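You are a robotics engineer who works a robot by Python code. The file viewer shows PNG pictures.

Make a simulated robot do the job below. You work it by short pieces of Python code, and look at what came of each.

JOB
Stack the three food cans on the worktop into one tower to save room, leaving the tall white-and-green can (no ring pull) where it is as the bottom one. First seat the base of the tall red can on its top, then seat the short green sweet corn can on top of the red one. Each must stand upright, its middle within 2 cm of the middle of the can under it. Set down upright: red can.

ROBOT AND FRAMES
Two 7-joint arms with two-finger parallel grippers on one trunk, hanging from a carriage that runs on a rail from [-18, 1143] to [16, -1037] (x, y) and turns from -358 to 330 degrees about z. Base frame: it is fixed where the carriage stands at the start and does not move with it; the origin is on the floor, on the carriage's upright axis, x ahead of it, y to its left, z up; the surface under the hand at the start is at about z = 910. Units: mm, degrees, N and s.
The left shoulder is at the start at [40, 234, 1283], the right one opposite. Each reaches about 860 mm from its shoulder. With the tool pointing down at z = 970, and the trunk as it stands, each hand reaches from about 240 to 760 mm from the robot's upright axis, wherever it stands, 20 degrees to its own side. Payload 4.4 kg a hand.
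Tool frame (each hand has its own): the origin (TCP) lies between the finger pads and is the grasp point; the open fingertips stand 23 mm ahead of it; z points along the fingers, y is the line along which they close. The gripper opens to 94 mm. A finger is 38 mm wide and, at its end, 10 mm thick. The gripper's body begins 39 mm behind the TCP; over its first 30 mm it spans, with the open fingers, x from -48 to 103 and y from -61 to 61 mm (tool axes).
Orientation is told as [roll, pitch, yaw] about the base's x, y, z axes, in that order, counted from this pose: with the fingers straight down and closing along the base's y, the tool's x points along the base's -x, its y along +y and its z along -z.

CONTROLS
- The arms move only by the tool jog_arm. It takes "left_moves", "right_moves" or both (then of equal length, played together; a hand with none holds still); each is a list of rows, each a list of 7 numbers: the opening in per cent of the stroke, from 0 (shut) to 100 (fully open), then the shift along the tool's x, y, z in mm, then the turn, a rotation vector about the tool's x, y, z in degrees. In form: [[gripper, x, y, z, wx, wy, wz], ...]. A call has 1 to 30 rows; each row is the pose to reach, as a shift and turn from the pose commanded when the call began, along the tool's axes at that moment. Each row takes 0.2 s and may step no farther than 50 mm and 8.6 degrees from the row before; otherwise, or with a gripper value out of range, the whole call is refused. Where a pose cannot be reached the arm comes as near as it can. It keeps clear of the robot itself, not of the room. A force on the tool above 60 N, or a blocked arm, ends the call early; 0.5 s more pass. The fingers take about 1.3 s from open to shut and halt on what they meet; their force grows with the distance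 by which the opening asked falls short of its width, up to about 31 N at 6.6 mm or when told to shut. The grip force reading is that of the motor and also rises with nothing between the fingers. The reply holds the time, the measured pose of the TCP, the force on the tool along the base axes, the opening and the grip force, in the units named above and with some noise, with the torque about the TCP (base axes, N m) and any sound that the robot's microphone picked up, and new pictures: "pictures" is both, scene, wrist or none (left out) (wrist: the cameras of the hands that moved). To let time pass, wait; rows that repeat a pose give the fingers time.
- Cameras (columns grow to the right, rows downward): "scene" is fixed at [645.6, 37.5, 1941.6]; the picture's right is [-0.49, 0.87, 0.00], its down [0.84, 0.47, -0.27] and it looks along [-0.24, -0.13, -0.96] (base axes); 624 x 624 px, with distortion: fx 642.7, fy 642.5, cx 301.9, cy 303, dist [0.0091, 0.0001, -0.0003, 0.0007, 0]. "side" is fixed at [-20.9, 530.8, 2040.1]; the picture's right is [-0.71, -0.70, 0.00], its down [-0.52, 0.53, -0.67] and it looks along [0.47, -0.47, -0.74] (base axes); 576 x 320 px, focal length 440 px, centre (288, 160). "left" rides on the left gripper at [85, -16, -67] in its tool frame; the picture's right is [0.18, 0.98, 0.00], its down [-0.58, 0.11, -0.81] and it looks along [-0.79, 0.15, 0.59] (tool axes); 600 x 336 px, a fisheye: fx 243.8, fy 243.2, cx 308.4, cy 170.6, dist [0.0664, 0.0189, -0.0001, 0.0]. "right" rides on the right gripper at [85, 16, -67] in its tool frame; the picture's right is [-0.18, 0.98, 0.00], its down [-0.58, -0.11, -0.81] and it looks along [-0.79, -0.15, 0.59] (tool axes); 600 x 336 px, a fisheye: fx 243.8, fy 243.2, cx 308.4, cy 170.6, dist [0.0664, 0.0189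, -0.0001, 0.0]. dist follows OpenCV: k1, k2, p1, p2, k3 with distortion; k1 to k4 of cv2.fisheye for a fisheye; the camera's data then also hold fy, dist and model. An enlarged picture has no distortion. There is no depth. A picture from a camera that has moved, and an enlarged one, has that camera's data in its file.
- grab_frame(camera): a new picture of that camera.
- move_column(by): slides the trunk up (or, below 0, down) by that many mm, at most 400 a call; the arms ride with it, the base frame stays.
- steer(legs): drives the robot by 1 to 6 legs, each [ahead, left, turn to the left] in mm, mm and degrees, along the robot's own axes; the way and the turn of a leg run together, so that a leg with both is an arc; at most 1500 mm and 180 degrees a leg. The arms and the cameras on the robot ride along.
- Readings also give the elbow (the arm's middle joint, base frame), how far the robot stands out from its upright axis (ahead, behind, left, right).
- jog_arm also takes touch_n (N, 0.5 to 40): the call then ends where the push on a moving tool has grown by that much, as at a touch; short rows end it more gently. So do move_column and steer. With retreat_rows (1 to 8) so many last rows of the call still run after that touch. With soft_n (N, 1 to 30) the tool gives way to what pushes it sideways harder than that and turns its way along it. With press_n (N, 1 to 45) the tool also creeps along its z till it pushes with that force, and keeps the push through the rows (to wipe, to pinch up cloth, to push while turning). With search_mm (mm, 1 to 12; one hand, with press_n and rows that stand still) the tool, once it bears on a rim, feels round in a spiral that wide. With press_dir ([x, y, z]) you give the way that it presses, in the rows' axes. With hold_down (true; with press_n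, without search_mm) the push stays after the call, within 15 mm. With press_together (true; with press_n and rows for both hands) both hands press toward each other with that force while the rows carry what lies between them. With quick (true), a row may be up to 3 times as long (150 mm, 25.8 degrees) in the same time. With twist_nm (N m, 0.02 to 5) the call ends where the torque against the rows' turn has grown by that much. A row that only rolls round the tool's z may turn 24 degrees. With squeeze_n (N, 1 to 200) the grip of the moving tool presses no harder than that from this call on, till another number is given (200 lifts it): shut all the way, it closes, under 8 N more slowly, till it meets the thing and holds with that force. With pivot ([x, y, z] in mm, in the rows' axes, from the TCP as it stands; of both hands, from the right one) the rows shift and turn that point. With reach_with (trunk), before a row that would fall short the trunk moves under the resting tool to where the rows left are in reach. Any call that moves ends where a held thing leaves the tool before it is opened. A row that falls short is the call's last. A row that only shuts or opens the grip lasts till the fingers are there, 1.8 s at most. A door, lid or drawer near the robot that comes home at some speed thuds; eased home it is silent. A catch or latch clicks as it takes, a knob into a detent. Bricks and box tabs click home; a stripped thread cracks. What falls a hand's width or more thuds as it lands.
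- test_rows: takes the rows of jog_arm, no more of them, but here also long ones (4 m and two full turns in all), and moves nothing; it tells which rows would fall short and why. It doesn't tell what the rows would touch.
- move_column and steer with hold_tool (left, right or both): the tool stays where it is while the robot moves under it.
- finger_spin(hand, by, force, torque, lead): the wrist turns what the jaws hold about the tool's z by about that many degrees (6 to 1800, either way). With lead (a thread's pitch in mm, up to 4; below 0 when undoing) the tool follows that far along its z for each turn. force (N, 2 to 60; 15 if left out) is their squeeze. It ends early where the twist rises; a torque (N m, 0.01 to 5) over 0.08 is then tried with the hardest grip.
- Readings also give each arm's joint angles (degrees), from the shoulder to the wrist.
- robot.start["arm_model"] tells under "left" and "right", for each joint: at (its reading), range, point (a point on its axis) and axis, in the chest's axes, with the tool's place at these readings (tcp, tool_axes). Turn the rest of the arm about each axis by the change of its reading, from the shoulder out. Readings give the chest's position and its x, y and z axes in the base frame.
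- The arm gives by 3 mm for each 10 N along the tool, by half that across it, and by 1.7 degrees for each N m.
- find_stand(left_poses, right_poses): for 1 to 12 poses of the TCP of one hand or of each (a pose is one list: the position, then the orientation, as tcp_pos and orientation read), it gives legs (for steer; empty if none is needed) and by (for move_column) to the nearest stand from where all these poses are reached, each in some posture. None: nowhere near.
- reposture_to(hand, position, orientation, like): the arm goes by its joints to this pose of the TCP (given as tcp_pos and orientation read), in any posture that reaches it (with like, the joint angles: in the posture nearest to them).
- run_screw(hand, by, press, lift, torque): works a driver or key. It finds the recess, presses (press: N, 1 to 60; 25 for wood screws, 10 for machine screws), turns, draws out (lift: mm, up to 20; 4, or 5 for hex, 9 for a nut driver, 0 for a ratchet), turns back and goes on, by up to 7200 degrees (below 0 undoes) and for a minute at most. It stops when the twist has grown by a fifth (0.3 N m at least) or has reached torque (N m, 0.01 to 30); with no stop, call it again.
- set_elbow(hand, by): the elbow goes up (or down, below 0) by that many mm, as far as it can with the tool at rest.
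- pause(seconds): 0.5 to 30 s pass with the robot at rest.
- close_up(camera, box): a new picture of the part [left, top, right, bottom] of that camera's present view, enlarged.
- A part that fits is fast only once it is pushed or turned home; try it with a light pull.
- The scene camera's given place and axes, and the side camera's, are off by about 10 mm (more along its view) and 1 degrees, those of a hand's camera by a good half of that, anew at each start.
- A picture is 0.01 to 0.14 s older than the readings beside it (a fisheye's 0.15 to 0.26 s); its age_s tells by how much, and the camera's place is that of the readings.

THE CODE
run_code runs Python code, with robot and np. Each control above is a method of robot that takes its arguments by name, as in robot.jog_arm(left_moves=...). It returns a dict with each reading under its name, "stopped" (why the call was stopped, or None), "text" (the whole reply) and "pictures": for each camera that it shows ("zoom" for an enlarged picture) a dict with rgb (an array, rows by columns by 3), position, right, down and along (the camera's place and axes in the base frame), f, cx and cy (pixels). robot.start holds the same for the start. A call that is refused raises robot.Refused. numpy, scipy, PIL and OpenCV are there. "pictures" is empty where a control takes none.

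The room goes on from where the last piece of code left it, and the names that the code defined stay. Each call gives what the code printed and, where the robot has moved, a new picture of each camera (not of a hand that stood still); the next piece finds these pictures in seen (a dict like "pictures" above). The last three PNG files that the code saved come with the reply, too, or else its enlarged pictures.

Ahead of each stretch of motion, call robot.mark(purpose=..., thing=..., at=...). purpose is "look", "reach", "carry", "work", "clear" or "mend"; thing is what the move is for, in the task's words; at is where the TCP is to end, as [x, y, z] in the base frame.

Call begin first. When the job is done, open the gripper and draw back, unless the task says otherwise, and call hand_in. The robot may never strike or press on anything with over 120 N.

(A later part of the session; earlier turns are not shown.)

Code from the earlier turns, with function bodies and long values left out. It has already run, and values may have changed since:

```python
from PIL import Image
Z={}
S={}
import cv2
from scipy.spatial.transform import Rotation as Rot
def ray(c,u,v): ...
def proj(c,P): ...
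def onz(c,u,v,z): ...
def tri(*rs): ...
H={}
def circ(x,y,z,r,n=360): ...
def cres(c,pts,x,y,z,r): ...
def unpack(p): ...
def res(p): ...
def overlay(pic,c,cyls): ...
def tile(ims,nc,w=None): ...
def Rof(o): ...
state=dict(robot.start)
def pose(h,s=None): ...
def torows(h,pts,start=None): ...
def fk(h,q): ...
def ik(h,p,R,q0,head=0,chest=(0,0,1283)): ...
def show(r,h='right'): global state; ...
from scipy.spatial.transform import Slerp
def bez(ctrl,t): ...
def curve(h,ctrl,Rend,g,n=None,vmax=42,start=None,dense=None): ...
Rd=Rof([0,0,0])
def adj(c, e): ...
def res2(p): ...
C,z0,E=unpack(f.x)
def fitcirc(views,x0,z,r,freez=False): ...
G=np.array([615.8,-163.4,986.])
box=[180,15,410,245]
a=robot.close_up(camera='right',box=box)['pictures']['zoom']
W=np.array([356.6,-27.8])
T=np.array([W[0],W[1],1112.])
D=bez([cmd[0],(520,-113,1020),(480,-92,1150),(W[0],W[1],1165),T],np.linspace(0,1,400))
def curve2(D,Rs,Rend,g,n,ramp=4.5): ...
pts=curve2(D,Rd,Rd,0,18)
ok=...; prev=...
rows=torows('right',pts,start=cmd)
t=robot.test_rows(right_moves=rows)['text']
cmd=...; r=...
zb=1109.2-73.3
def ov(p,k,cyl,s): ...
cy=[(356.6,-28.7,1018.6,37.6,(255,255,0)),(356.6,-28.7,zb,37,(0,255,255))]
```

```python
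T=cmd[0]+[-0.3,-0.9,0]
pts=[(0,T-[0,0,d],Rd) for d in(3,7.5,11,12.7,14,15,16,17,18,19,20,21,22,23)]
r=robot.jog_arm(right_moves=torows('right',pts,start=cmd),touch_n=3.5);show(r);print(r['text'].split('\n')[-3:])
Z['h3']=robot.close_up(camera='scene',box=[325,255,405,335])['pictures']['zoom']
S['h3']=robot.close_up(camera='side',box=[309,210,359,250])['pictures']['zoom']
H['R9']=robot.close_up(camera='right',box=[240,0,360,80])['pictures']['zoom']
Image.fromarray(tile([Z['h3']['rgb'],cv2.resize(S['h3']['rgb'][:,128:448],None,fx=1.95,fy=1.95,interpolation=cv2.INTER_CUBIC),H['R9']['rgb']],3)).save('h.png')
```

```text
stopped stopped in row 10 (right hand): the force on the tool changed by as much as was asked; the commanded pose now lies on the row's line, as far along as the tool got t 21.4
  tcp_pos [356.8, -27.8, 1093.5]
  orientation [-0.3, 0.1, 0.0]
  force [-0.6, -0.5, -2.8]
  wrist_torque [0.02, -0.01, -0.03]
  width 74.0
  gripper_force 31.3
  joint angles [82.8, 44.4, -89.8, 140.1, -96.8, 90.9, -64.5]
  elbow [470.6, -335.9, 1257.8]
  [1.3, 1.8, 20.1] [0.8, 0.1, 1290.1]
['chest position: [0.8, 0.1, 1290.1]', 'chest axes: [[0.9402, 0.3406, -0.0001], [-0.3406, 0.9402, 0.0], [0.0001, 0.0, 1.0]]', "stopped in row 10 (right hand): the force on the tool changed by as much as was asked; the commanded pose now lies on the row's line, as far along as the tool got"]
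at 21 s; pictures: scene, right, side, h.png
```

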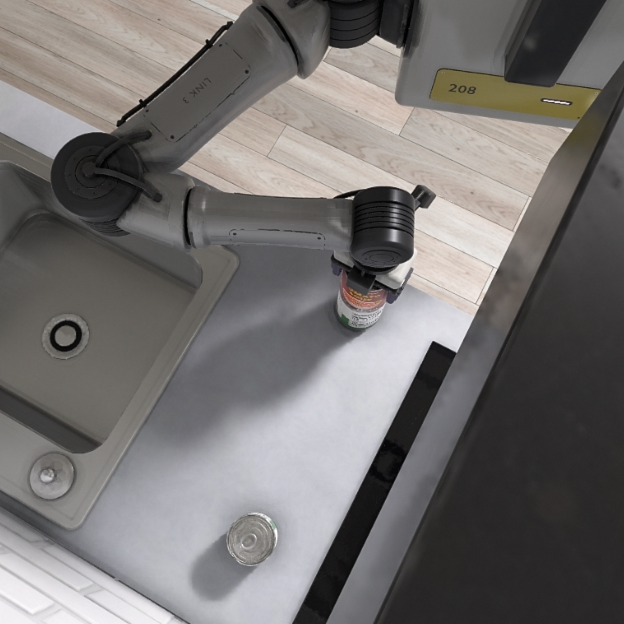

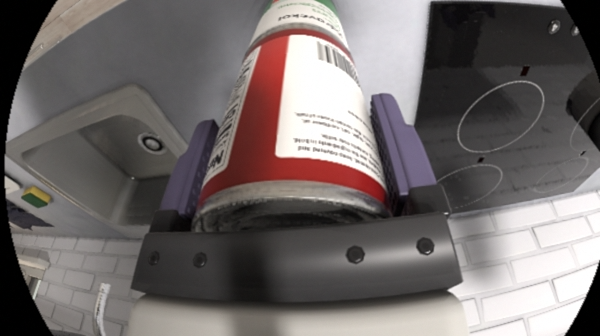

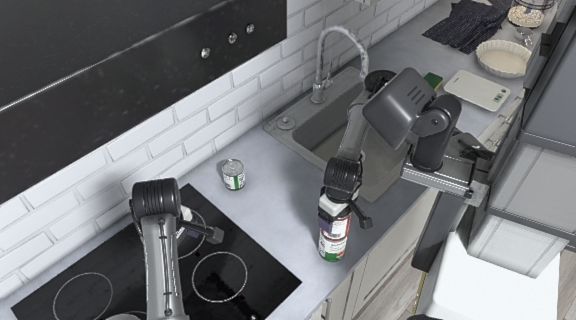

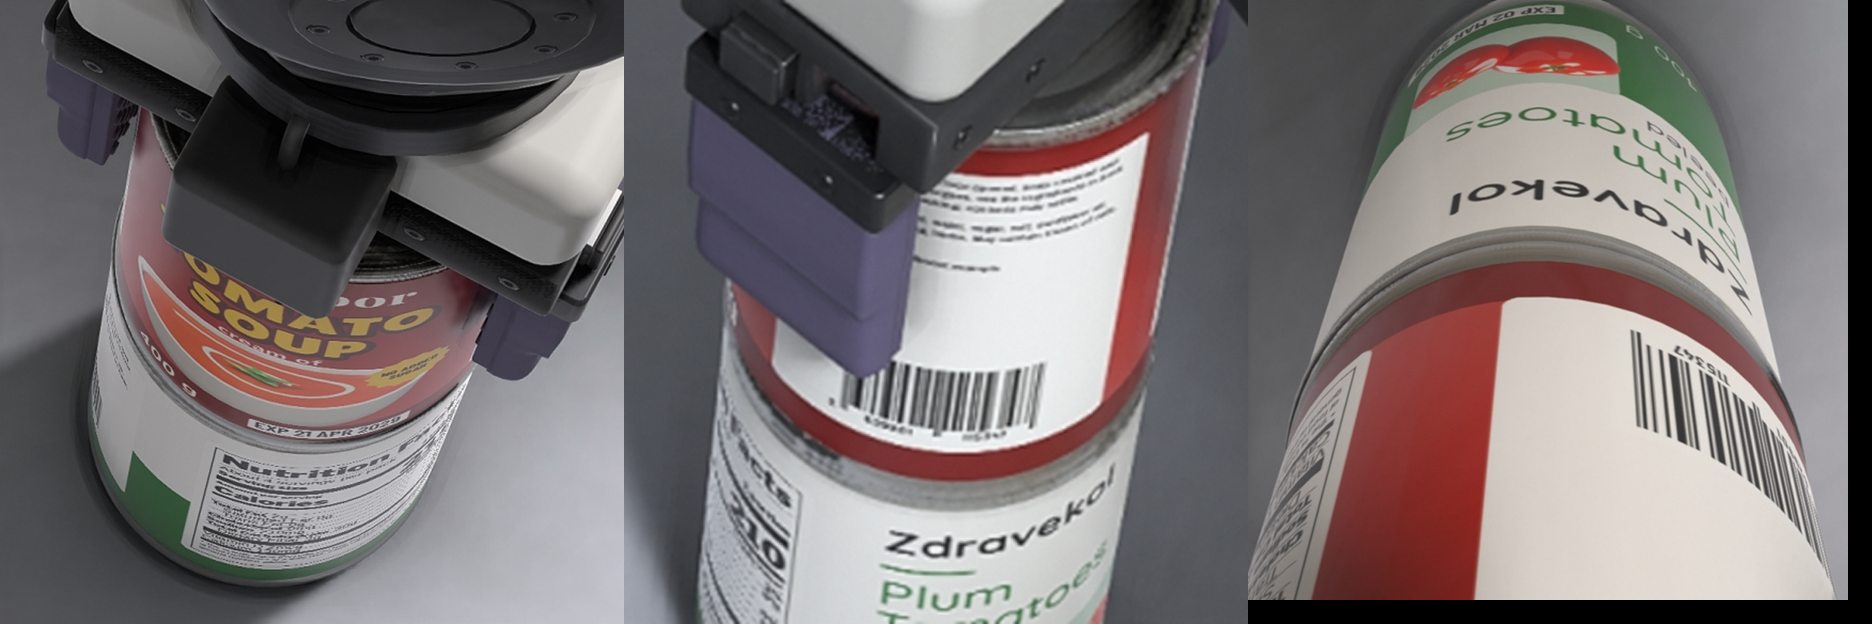

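```python
P=np.array([356.6,-28.0,1094.9]) # about the commanded pose (the load sags the tool ~1 mm)
up=np.array([P[0],P[1],1178.])
robot.mark(purpose='clear',thing='tall red can',at=list(up))
b=P-[0,0,0.8]
pts=[(0,b,Rd),(100,b,Rd)]
r=robot.jog_arm(right_moves=torows('right',pts,start=(P,Rd)));show(r)
if r['right_width']>90:
    pts=curve('right',[up],Rd,100,vmax=32,start=(b,Rd))
    r=robot.jog_arm(right_moves=torows('right',pts,start=(b,Rd)));show(r)
    H['R10']=robot.close_up(camera='right',box=[215,0,385,170])['pictures']['zoom'];state10=dict(state)
    if r['stopped'] is None:
        K=np.array([748.8,4.0])
        robot.mark(purpose='reach',thing='short green sweet corn can',at=[K[0],K[1],957])
        st=(pose('right')[0],Rd);T=np.array([K[0],K[1],1036.])
        pts=curve('right',[(520,-15,1195),(K[0],K[1],1150),T],Rd,100,vmax=44,start=st)
        rows=torows('right',pts,start=st);t=robot.test_rows(right_moves=rows)['text'];print(t)
        for g,p,_ in pts:print(p.round())
        if 'every row' in t:
            r=robot.jog_arm(right_moves=rows);show(r);cmd=(T,Rd);state11=dict(state)
            H['R11']=robot.close_up(camera='right',box=[215,5,385,175])['pictures']['zoom']
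            Z['t1']=robot.close_up(camera='scene',box=[315,225,425,335])['pictures']['zoom']
            S['t1']=robot.close_up(camera='side',box=[293,185,373,265])['pictures']['zoom']
            Image.fromarray(tile([H['R10']['rgb'],H['R11']['rgb'],Z['t1']['rgb'],cv2.resize(S['t1']['rgb'][:,128:448],None,fx=1.95,fy=1.95,interpolation=cv2.INTER_CUBIC)],2)).save('h.png')
```

```text
stopped None t 22.5
  tcp_pos [356.4, -27.7, 1092.9]
  orientation [-0.3, 0.1, 0.0]
  force [-0.3, -1.1, 0.0]
  wrist_torque [0.0, 0.0, -0.02]
  width 93.8
  gripper_force 0.0
  joint angles [82.7, 44.4, -89.9, 140.1, -97.0, 90.9, -64.5]
  elbow [467.8, -337.2, 1252.6]
  [1.3, 1.8, 20.1] [0.9, 0.1, 1290.1]
stopped None t 23.9
  tcp_pos [355.6, -28.4, 1177.0]
  orientation [-0.3, 0.1, 0.0]
  force [-0.9, -0.1, -0.1]
  wrist_torque [0.01, -0.01, 0.0]
  width 93.8
  gripper_force 0.0
  joint angles [91.5, 44.0, -81.2, 139.9, -81.6, 95.6, -63.7]
  elbow [472.3, -329.5, 1302.9]
  [1.3, 1.8, 20.1] [0.9, 0.1, 1290.1]
every row is in reach
[ 368.  -27. 1178.]
[ 396.  -25. 1180.]
[ 439.  -22. 1181.]
[ 482.  -18. 1179.]
[ 525.  -15. 1175.]
[ 567.  -11. 1168.]
[ 609.   -8. 1157.]
[ 650.   -4. 1143.]
[ 688.   -1. 1124.]
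[ 722.    2. 1098.]
[ 742.    3. 1068.]
[ 748.    4. 1045.]
[ 749.    4. 1036.]
stopped None t 26.9
  tcp_pos [749.5, 3.4, 1034.7]
  orientation [-0.3, 0.1, 0.0]
  force [-0.3, 0.1, 0.2]
  wrist_torque [0.03, 0.01, -0.01]
  width 93.8
  gripper_force 0.0
  joint angles [81.8, 22.0, -87.7, 44.0, -94.8, 84.2, -138.0]
  elbow [490.1, -188.6, 1234.4]
  [1.3, 1.8, 20.1] [0.3, -0.3, 1283.4]
at 27 s; pictures: scene, right, side, h.png
```

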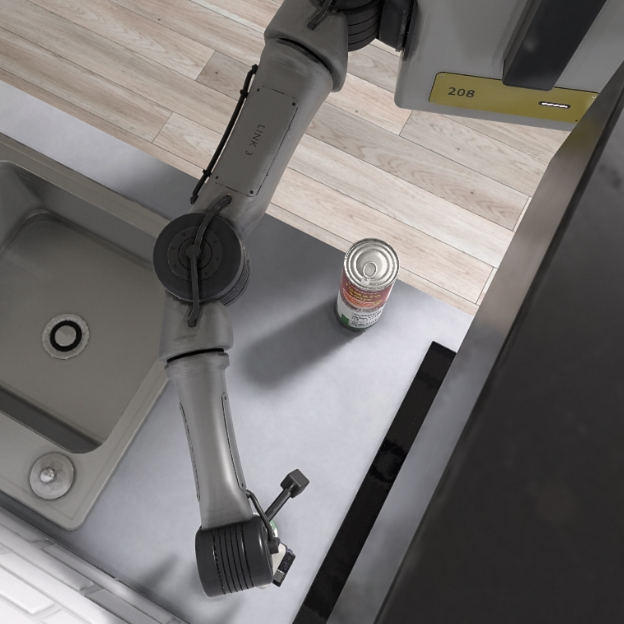

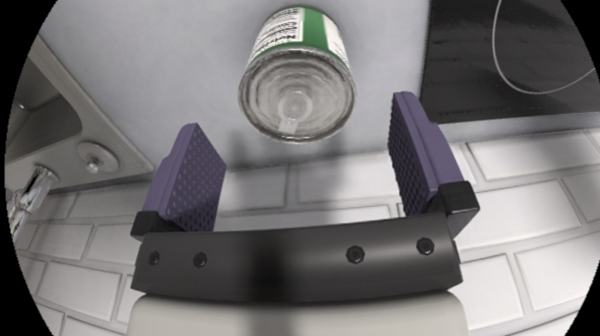

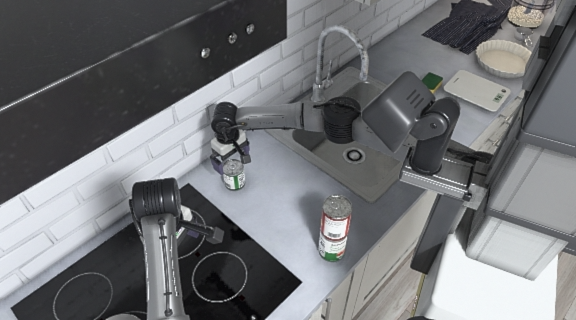

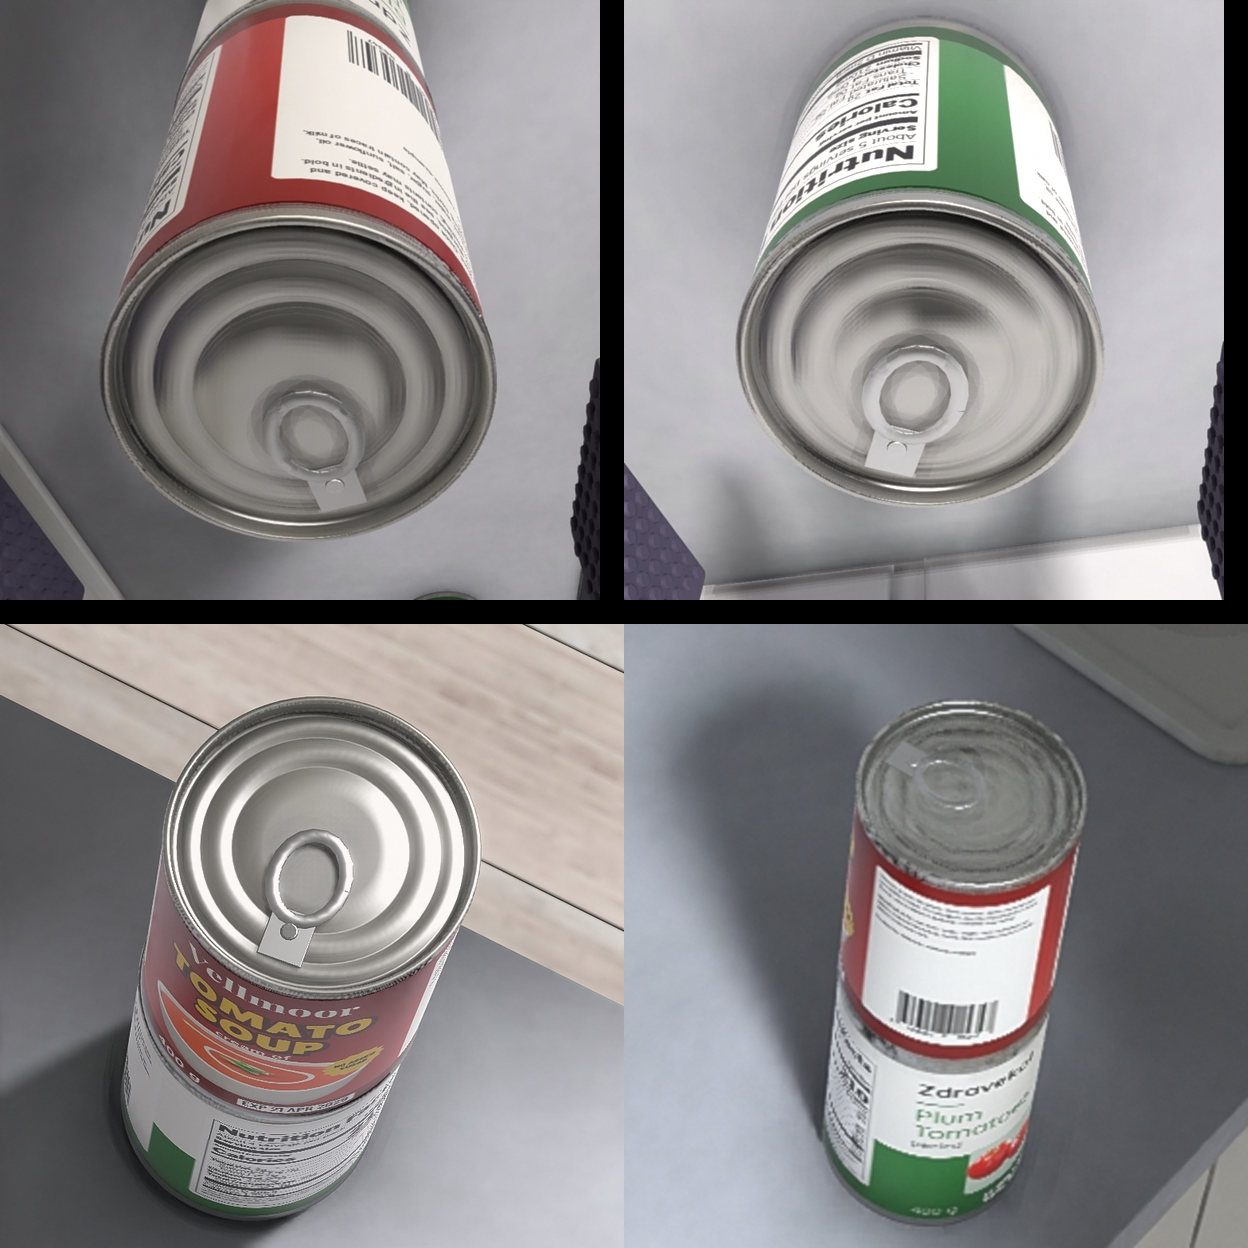

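```python
v10=(H['R10'],'right',[(101,372),(496,378),(298,217),(300,541),(160,484),(440,488)],1)
v11=(H['R11'],'right',[(113,348),(480,348),(296,200),(300,505),(170,455),(425,457)],1)
v5=(H['R5red'],'right',[(157/1.5,580/1.5),(811/1.5,580/1.5),(480/1.5,308/1.5),(490/1.5,843/1.5)],1)
for r_ in(37.3,38): print('red',r_,fitcirc([v10],(356,-28),1129,r_,True),fitcirc([v5],(616,-163),1019,r_,True))
for r_ in(34,34.5,35): print('corn',r_,fitcirc([v11],(749,4),990,r_,True))
a=ov(H['R11'],'right',[(749,3.5,909,34.3,(0,255,255)),(749,3.5,990,34.5,(255,255,0))],2)
Image.fromarray(a).save('a.png')
```

```text
red 37.3 (array([ 357.46,  -26.5 , 1129.26]), array([ 0.36,  0.41, -0.14,  0.89, -0.76, -0.81])) (array([ 615.6 , -162.87, 1018.73]), array([ 0.01,  0.01, -0.02, -0.01]))
red 38 (array([ 359.12,  -26.89, 1127.14]), array([ 0.36,  0.41, -0.15,  0.91, -0.78, -0.83])) (array([ 617.2 , -163.24, 1016.72]), array([ 0.01,  0.01, -0.02, -0.01]))
corn 34 (array([748.98,   4.44, 987.39]), array([ 0.19,  0.54, -0.21,  0.68, -0.42, -0.84]))
corn 34.5 (array([750.24,   4.14, 985.72]), array([ 0.19,  0.55, -0.21,  0.69, -0.42, -0.85]))
corn 35 (array([751.5 ,   3.83, 984.05]), array([ 0.2 ,  0.56, -0.22,  0.7 , -0.43, -0.86]))
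at 27 s; pictures: a.png
```

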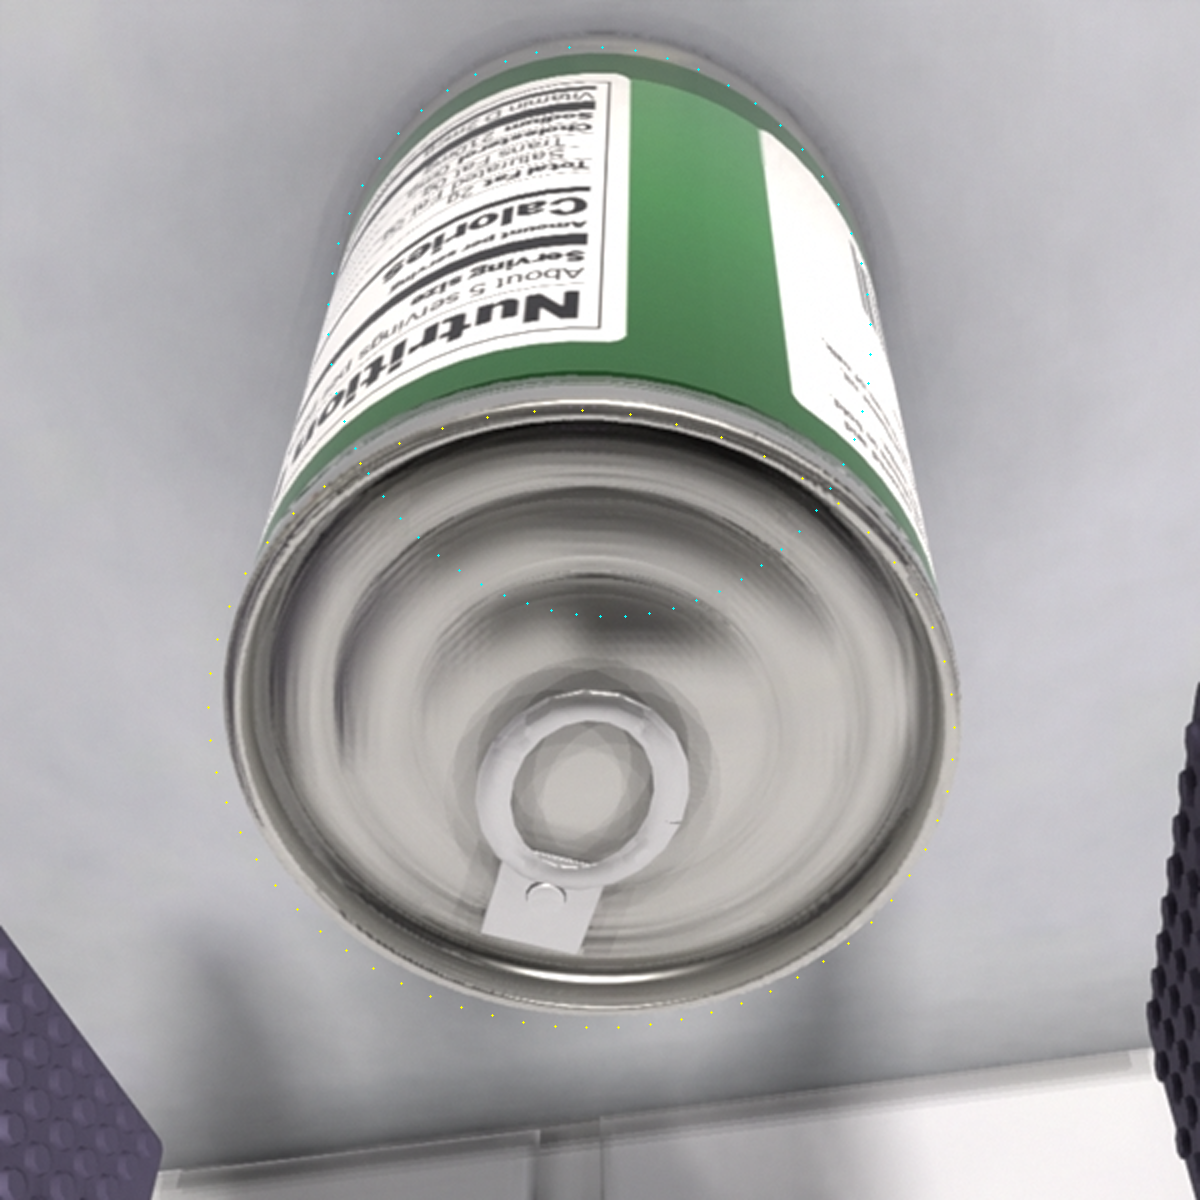

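```python
G=cmd[0]+[-1.4,0.3,-76.5]
pts=curve('right',[(G[0],G[1],1022),(G[0],G[1],1005),G],Rd,100,vmax=24,start=cmd)
pts+=[(100,G,Rd),(0,G,Rd)]
rows=torows('right',pts,start=cmd);t=robot.test_rows(right_moves=rows)['text'];print(t)
if 'every row' in t:
    r=robot.jog_arm(right_moves=rows,squeeze_n=200);show(r);cmd=(G,Rd);state12=dict(state)
    H['R12']=robot.close_up(camera='right',box=box)['pictures']['zoom']
```

```text
every row is in reach
stopped None t 30.2
  tcp_pos [748.2, 4.6, 959.2]
  orientation [-0.2, 0.1, -0.1]
  force [0.6, 0.7, 0.3]
  wrist_torque [-0.01, -0.01, 0.0]
  width 67.1
  gripper_force 31.1
  joint angles [75.8, 18.2, -88.4, 36.2, -95.8, 77.7, -141.8]
  elbow [481.9, -169.4, 1195.8]
  [1.3, 1.8, 20.1] [0.3, -0.4, 1283.4]
at 30 s; pictures: scene, right, side, 086_zoom.png
```

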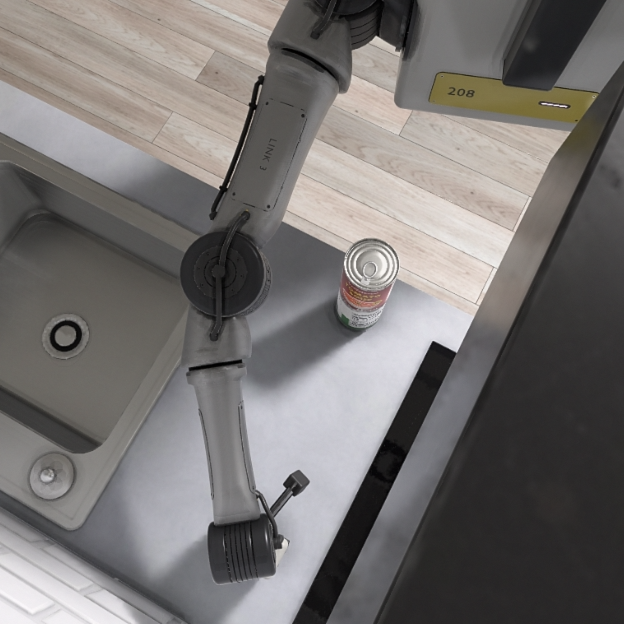

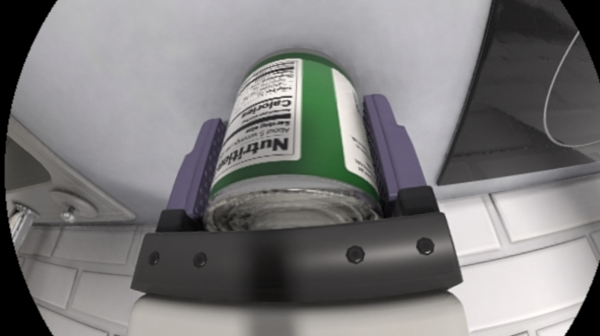

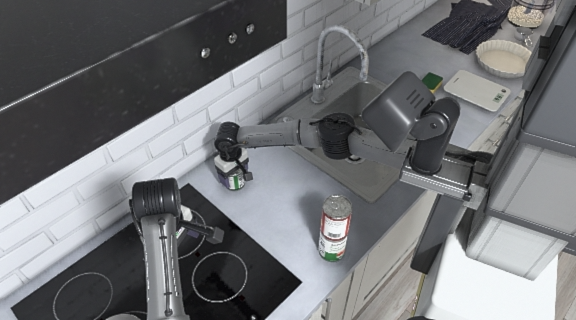

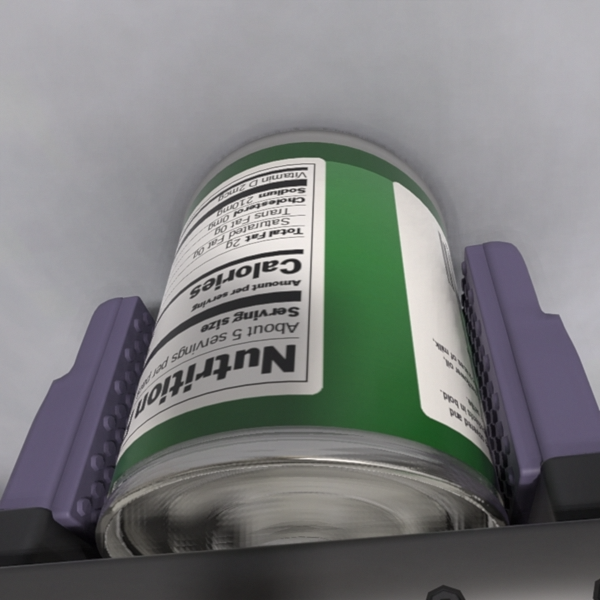

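```python
W=np.array([356.4,-27.9])
robot.mark(purpose='carry',thing='short green sweet corn can',at=[W[0],W[1],1180])
st=(np.array([748.2,4.4,959.4]),Rd)
T=np.array([W[0],W[1],1200.])
D=bez([st[0],(740,4,1030),(560,-11,1060),(540,-13,1250),(W[0],W[1],1260),T],np.linspace(0,1,400))
pts=curve2(D,Rd,Rd,0,23,ramp=5)
prev=st[0];ok=True
for g,p,_ in pts:
    d=np.hypot(*(p[:2]-W));print(p.round(),round(d),round(p[2]-1180),round(np.linalg.norm(p-prev),1));prev=p
    if (d<105 and p[2]<1197) or (d<175 and p[2]<1115): ok=False
rows=torows('right',pts,start=st);t=robot.test_rows(right_moves=rows)['text'];print(t,ok)
if ok and 'every row' in t:
    r=robot.jog_arm(right_moves=rows);show(r);cmd=(T,Rd);state13=dict(state)
    Z['h4']=robot.close_up(camera='scene',box=[330,225,420,315])['pictures']['zoom']
    S['h4']=robot.close_up(camera='side',box=[311,185,365,228])['pictures']['zoom']
    H['R13']=robot.close_up(camera='right',box=[225,5,375,125])['pictures']['zoom']
    zb=r['right_tcp_pos'][2]-50.2
    cy=[(356.6,-28.7,1130,37.5,(255,255,0)),(356.6,-28.7,zb,33.7,(0,255,255))]
    Image.fromarray(ov(Z['h4'],'scene',cy,2)).save('a.png')
    Image.fromarray(ov(S['h4'],'side',cy,3)).save('b.png')
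    cy=[(356.6,-26.8,1130,37.5,(255,255,0)),(356.6,-26.8,zb,33.7,(0,255,255))]
    Image.fromarray(ov(H['R13'],'right',cy,2)).save('c.png')
```

```text
[748.   4. 963.] 393 -217 3.3
[744.   4. 972.] 389 -208 10.3
[734.   3. 987.] 379 -193 17.8
[ 718.    2. 1004.] 363 -176 23.7
[ 698.    0. 1022.] 343 -158 26.4
[ 678.   -1. 1038.] 323 -142 26.4
[ 657.   -3. 1055.] 302 -125 26.4
[ 637.   -5. 1072.] 282 -108 26.4
[ 617.   -6. 1089.] 262 -91 26.4
[ 597.   -8. 1106.] 242 -74 26.4
[ 577.  -10. 1124.] 222 -56 26.4
[ 557.  -11. 1141.] 201 -39 26.4
[ 537.  -13. 1158.] 181 -22 26.4
[ 516.  -15. 1174.] 160 -6 26.4
[ 494.  -17. 1189.] 138 9 26.4
[ 472.  -18. 1203.] 116 23 26.4
[ 448.  -20. 1215.] 92 35 26.4
[ 424.  -22. 1223.] 67 43 26.4
[ 398.  -25. 1227.] 41 47 26.3
[ 374.  -26. 1223.] 18 43 23.6
[ 360.  -28. 1213.] 4 33 17.6
[ 357.  -28. 1203.] 0 23 10.3
[ 356.  -28. 1200.] 0 20 3.3
every row is in reach True
stopped None t 35.1
  tcp_pos [356.5, -25.6, 1199.0]
  orientation [-0.2, 0.1, -0.1]
  force [-0.2, 0.5, -4.2]
  wrist_torque [0.01, -0.03, 0.0]
  width 67.1
  gripper_force 31.1
  joint angles [94.5, 43.6, -79.2, 138.6, -77.2, 96.7, -64.0]
  elbow [472.2, -329.7, 1315.5]
  [1.3, 1.8, 20.1] [-0.9, 0.6, 1287.4]
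at 35 s; pictures: scene, right, side, a.png, b.png, c.png
```

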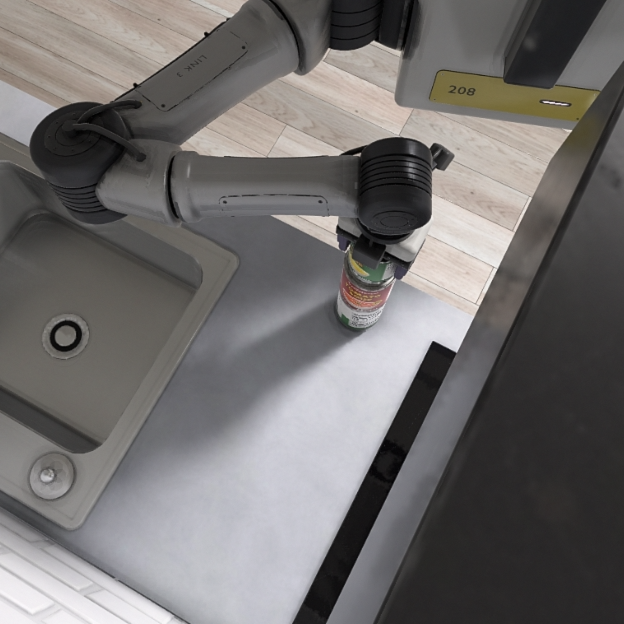

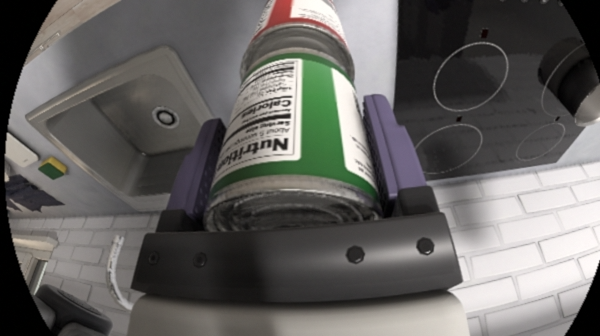

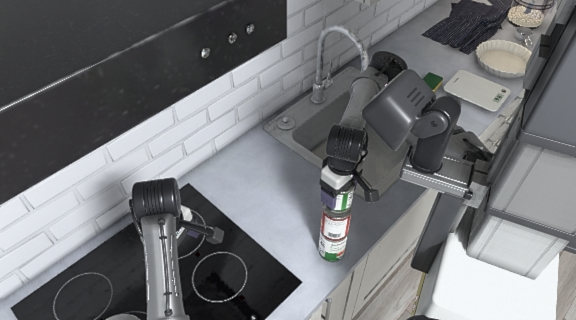

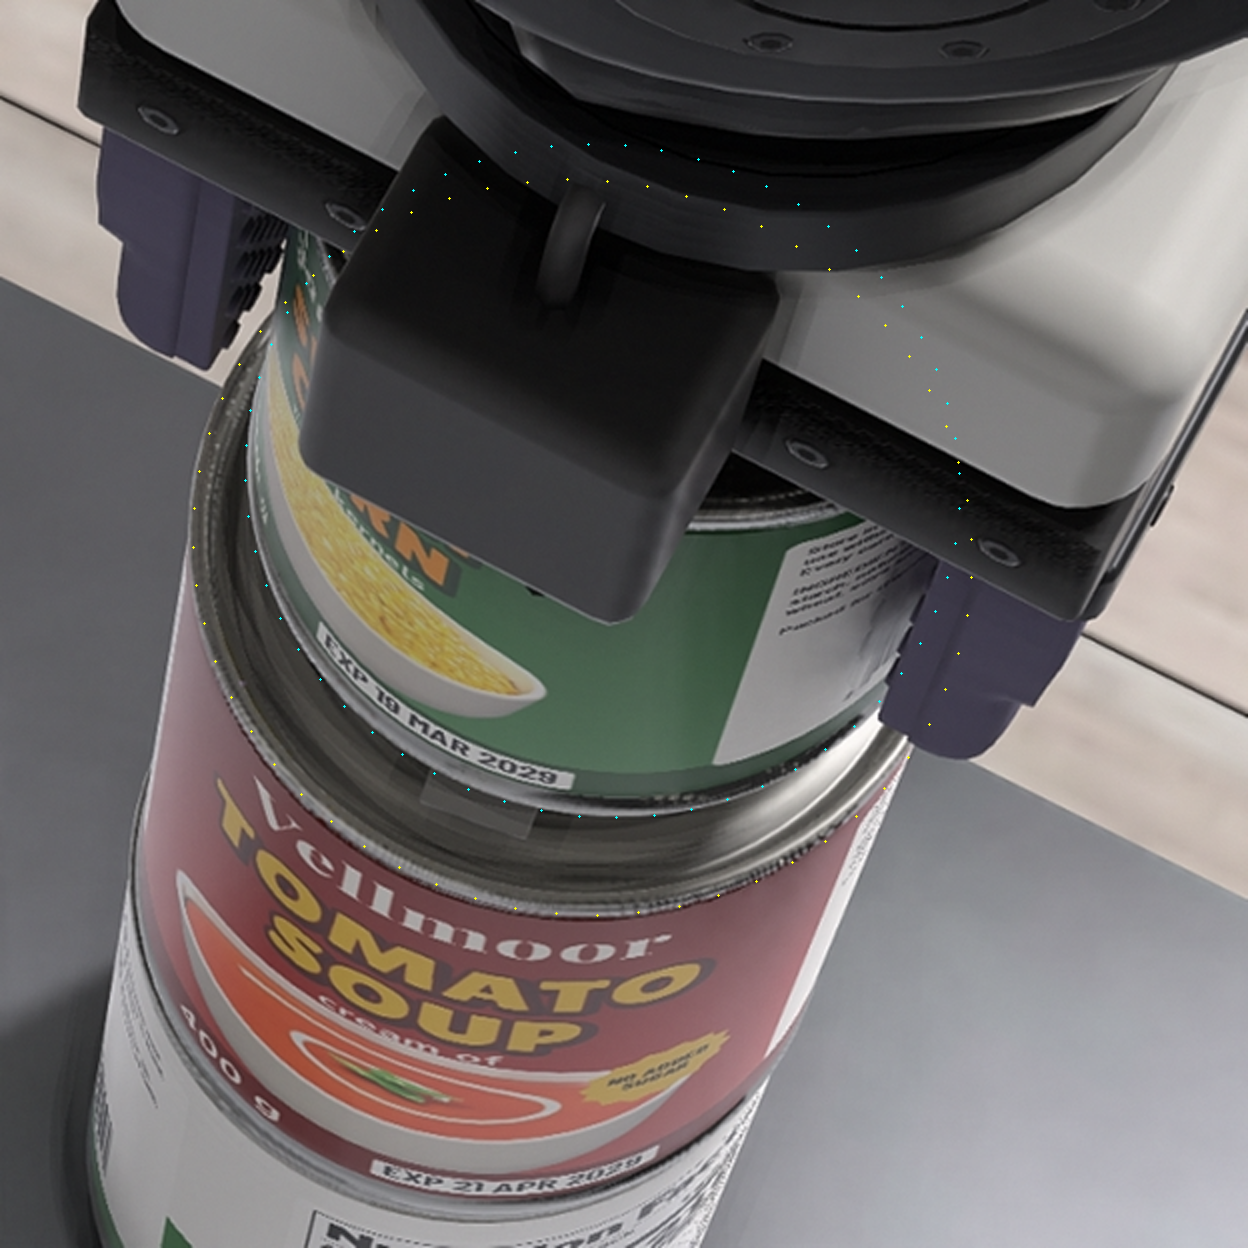

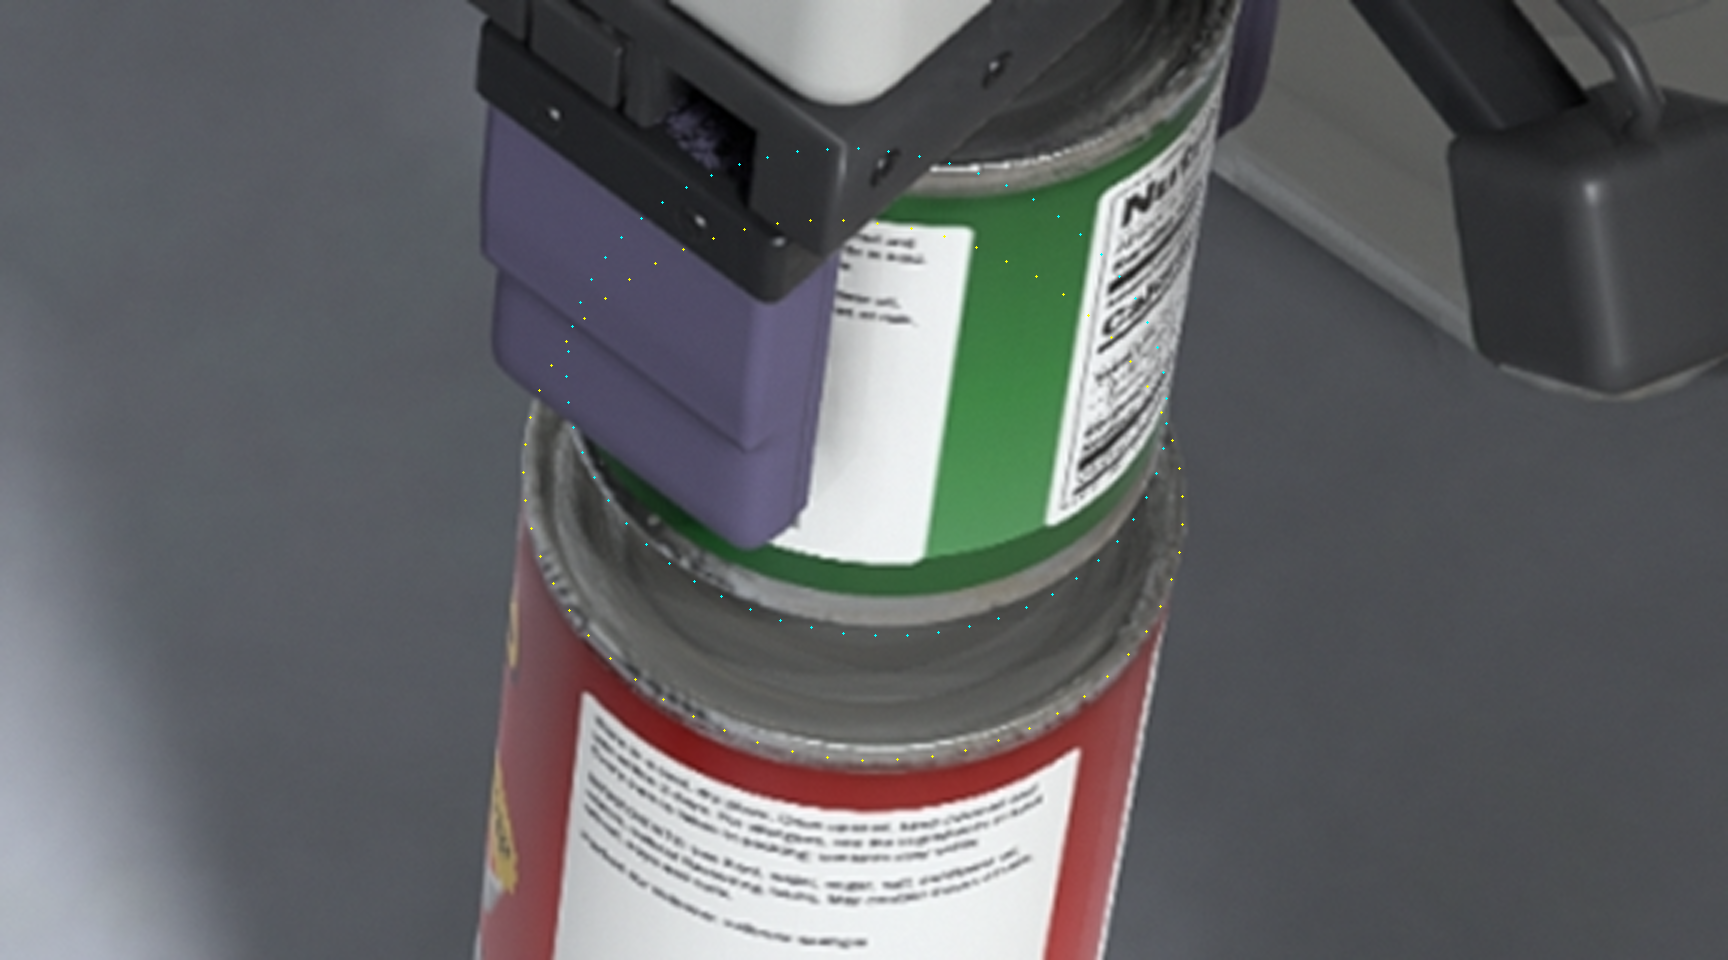

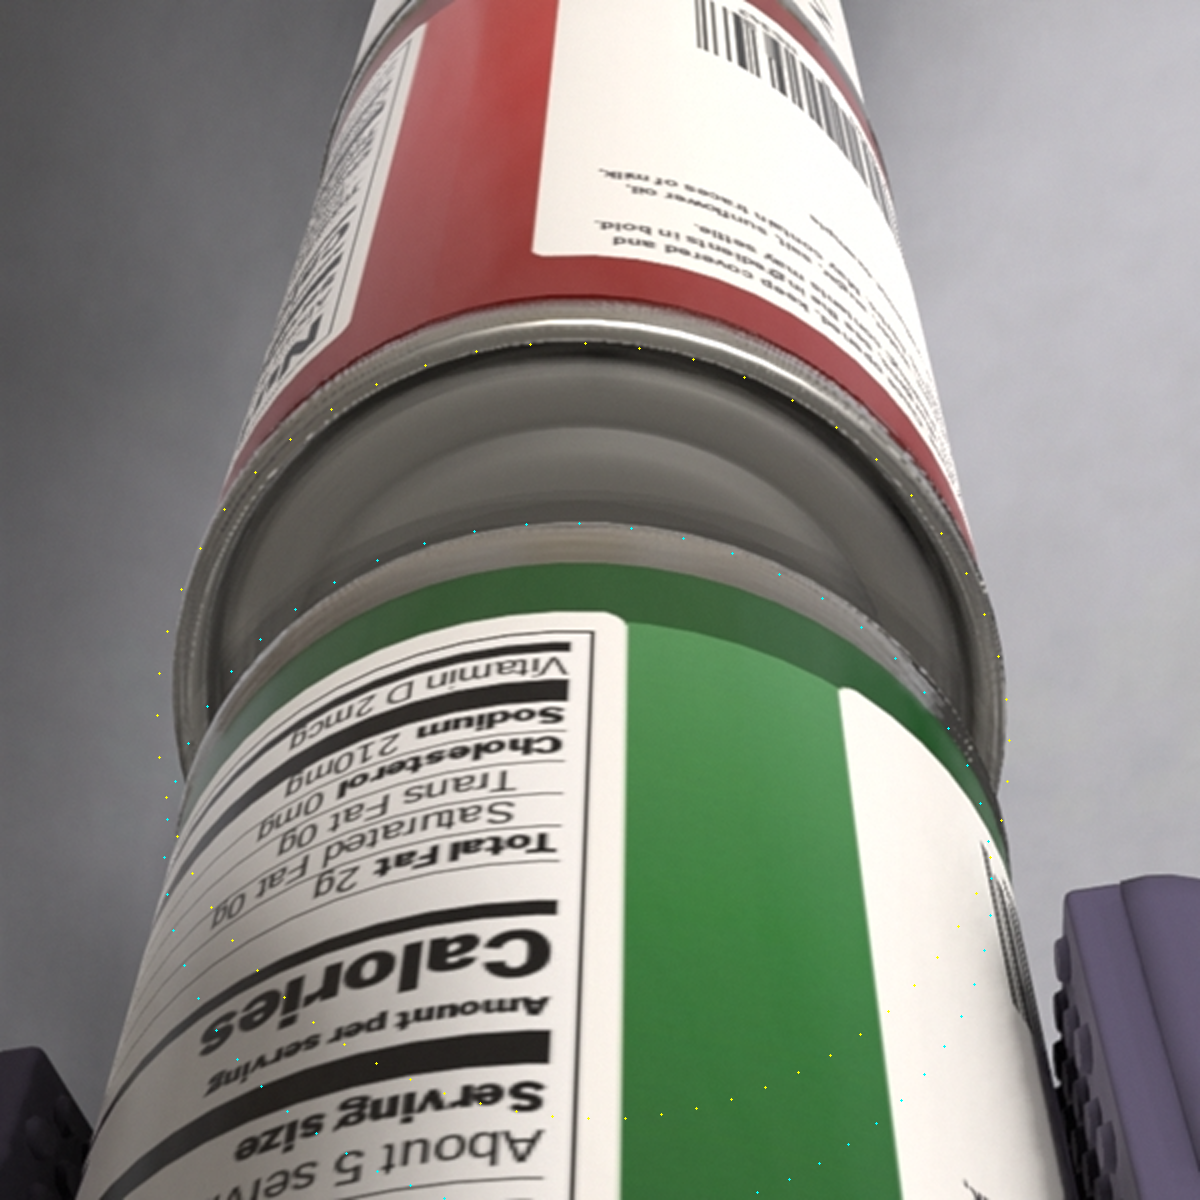

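```python
T=cmd[0]+[-0.4,-0.8,0]
pts=[(0,T-[0,0,d],Rd) for d in(3,7.5,12,15,16.7,18,19,20,21,22,23,24,25,26,27,28)]
r=robot.jog_arm(right_moves=torows('right',pts,start=cmd),touch_n=3.5);show(r)
Z['h5']=robot.close_up(camera='scene',box=[330,225,420,315])['pictures']['zoom']
S['h5']=robot.close_up(camera='side',box=[311,185,365,228])['pictures']['zoom']
H['R14']=robot.close_up(camera='right',box=[225,5,375,125])['pictures']['zoom']
Image.fromarray(tile([Z['h5']['rgb'],cv2.resize(S['h5']['rgb'][:,128:448],None,fx=1.95,fy=1.95,interpolation=cv2.INTER_CUBIC),H['R14']['rgb']],3)).save('h.png')
```

```text
stopped stopped in row 10 (right hand): the force on the tool changed by as much as was asked; the commanded pose now lies on the row's line, as far along as the tool got t 37.6
  tcp_pos [357.0, -28.5, 1178.3]
  orientation [-0.2, 0.1, -0.1]
  force [-0.1, 0.6, -3.0]
  wrist_torque [0.05, -0.02, 0.04]
  width 67.1
  gripper_force 30.9
  joint angles [92.1, 44.2, -80.6, 139.6, -80.6, 95.9, -64.0]
  elbow [469.2, -331.4, 1305.4]
  [1.3, 1.8, 20.1] [-0.9, 0.6, 1287.4]
at 38 s; pictures: scene, right, side, h.png
```

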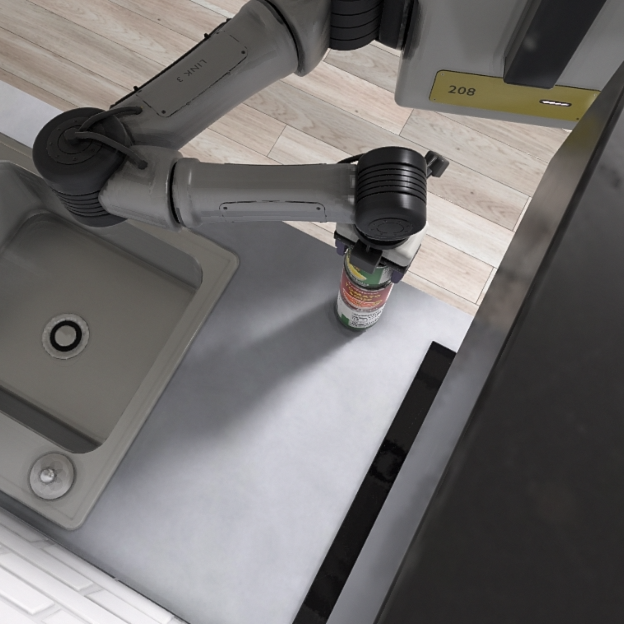

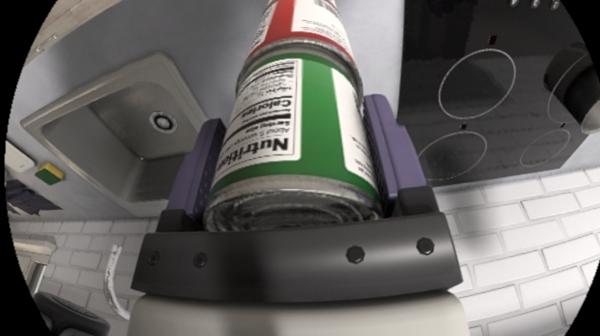

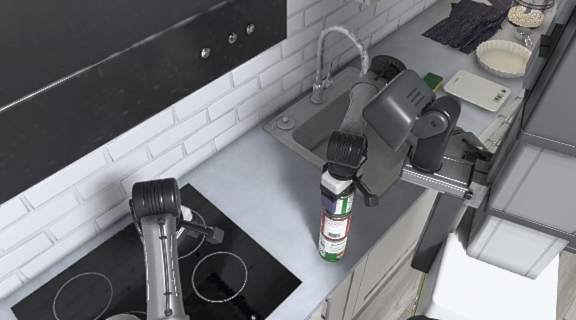

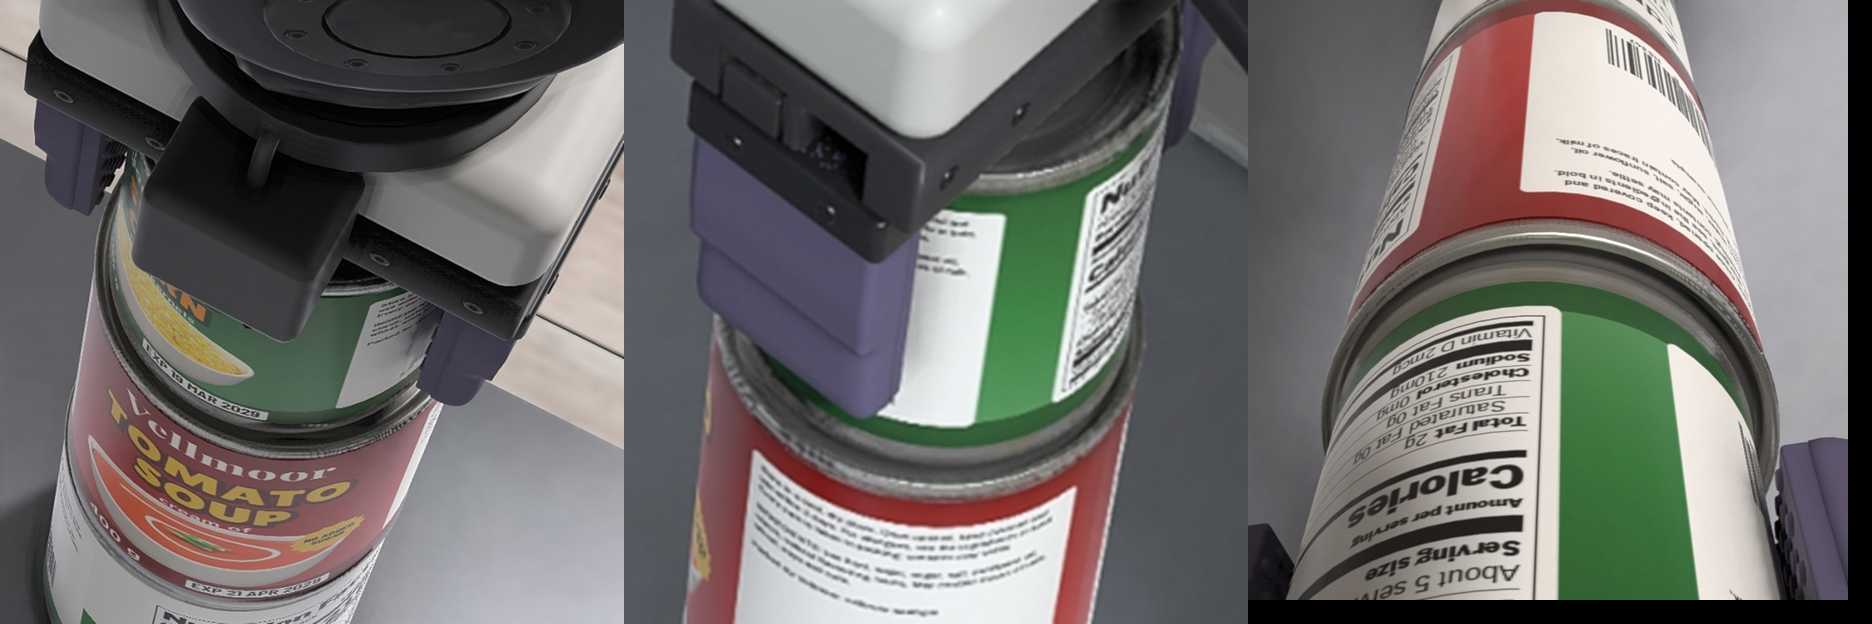

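```python
P=np.array([356.8,-28.3,1179.3]);b=P-[0,0,0.8]
end=np.array([420.,-165,1290])
robot.mark(purpose='clear',thing='short green sweet corn can',at=list(end))
r=robot.jog_arm(right_moves=torows('right',[(0,b,Rd),(100,b,Rd)],start=(P,Rd)));show(r)
if r['right_width']>90:
    m=np.array([b[0],b[1],1245.])
    D=np.vstack([np.linspace(b,m,100),bez([m,(b[0],b[1],1290),end],np.linspace(0,1,200))[1:]])
    pts=curve2(D,Rd,Rd,100,10,ramp=3.2)
    for g,p,_ in pts:print(p.round())
    rows=torows('right',pts,start=(b,Rd));t=robot.test_rows(right_moves=rows)['text'];print(t)
    if 'every row' in t:
        r=robot.jog_arm(right_moves=rows);show(r)
        Z['f']=robot.close_up(camera='scene',box=[310,205,440,335])['pictures']['zoom']
        S['f']=robot.close_up(camera='side',box=[285,165,385,265])['pictures']['zoom']
        Image.fromarray(tile([Z['f']['rgb'],cv2.resize(S['f']['rgb'][:,128:448],None,fx=1.95,fy=1.95,interpolation=cv2.INTER_CUBIC)],2)).save('h.png')
```

```text
stopped None t 38.6
  tcp_pos [356.7, -28.9, 1177.3]
  orientation [-0.2, 0.1, -0.1]
  force [-0.8, -0.3, 0.0]
  wrist_torque [0.01, 0.0, -0.02]
  width 93.9
  gripper_force 0.1
  joint angles [92.0, 44.2, -80.7, 139.7, -80.8, 95.9, -64.0]
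  elbow [469.2, -331.4, 1305.4]
  [1.3, 1.8, 20.1] [-0.8, 0.5, 1287.4]
[ 357.  -28. 1186.]
[ 357.  -28. 1206.]
[ 357.  -28. 1235.]
[ 360.  -36. 1263.]
[ 371.  -59. 1278.]
[ 384.  -86. 1284.]
[ 396. -113. 1288.]
[ 408. -140. 1290.]
[ 417. -159. 1290.]
[ 420. -165. 1290.]
every row is in reach
stopped None t 41.0
  tcp_pos [419.5, -163.9, 1291.1]
  orientation [-0.2, 0.2, 0.0]
  force [0.3, 0.2, 0.0]
  wrist_torque [0.02, 0.05, 0.01]
  width 93.9
  gripper_force 0.0
  joint angles [98.4, 67.3, -66.4, 131.8, -65.3, 110.6, -90.4]
  elbow [387.9, -465.0, 1326.3]
  [1.3, 1.8, 20.1] [-0.7, 0.4, 1288.5]
at 41 s; pictures: scene, right, side, h.png
```

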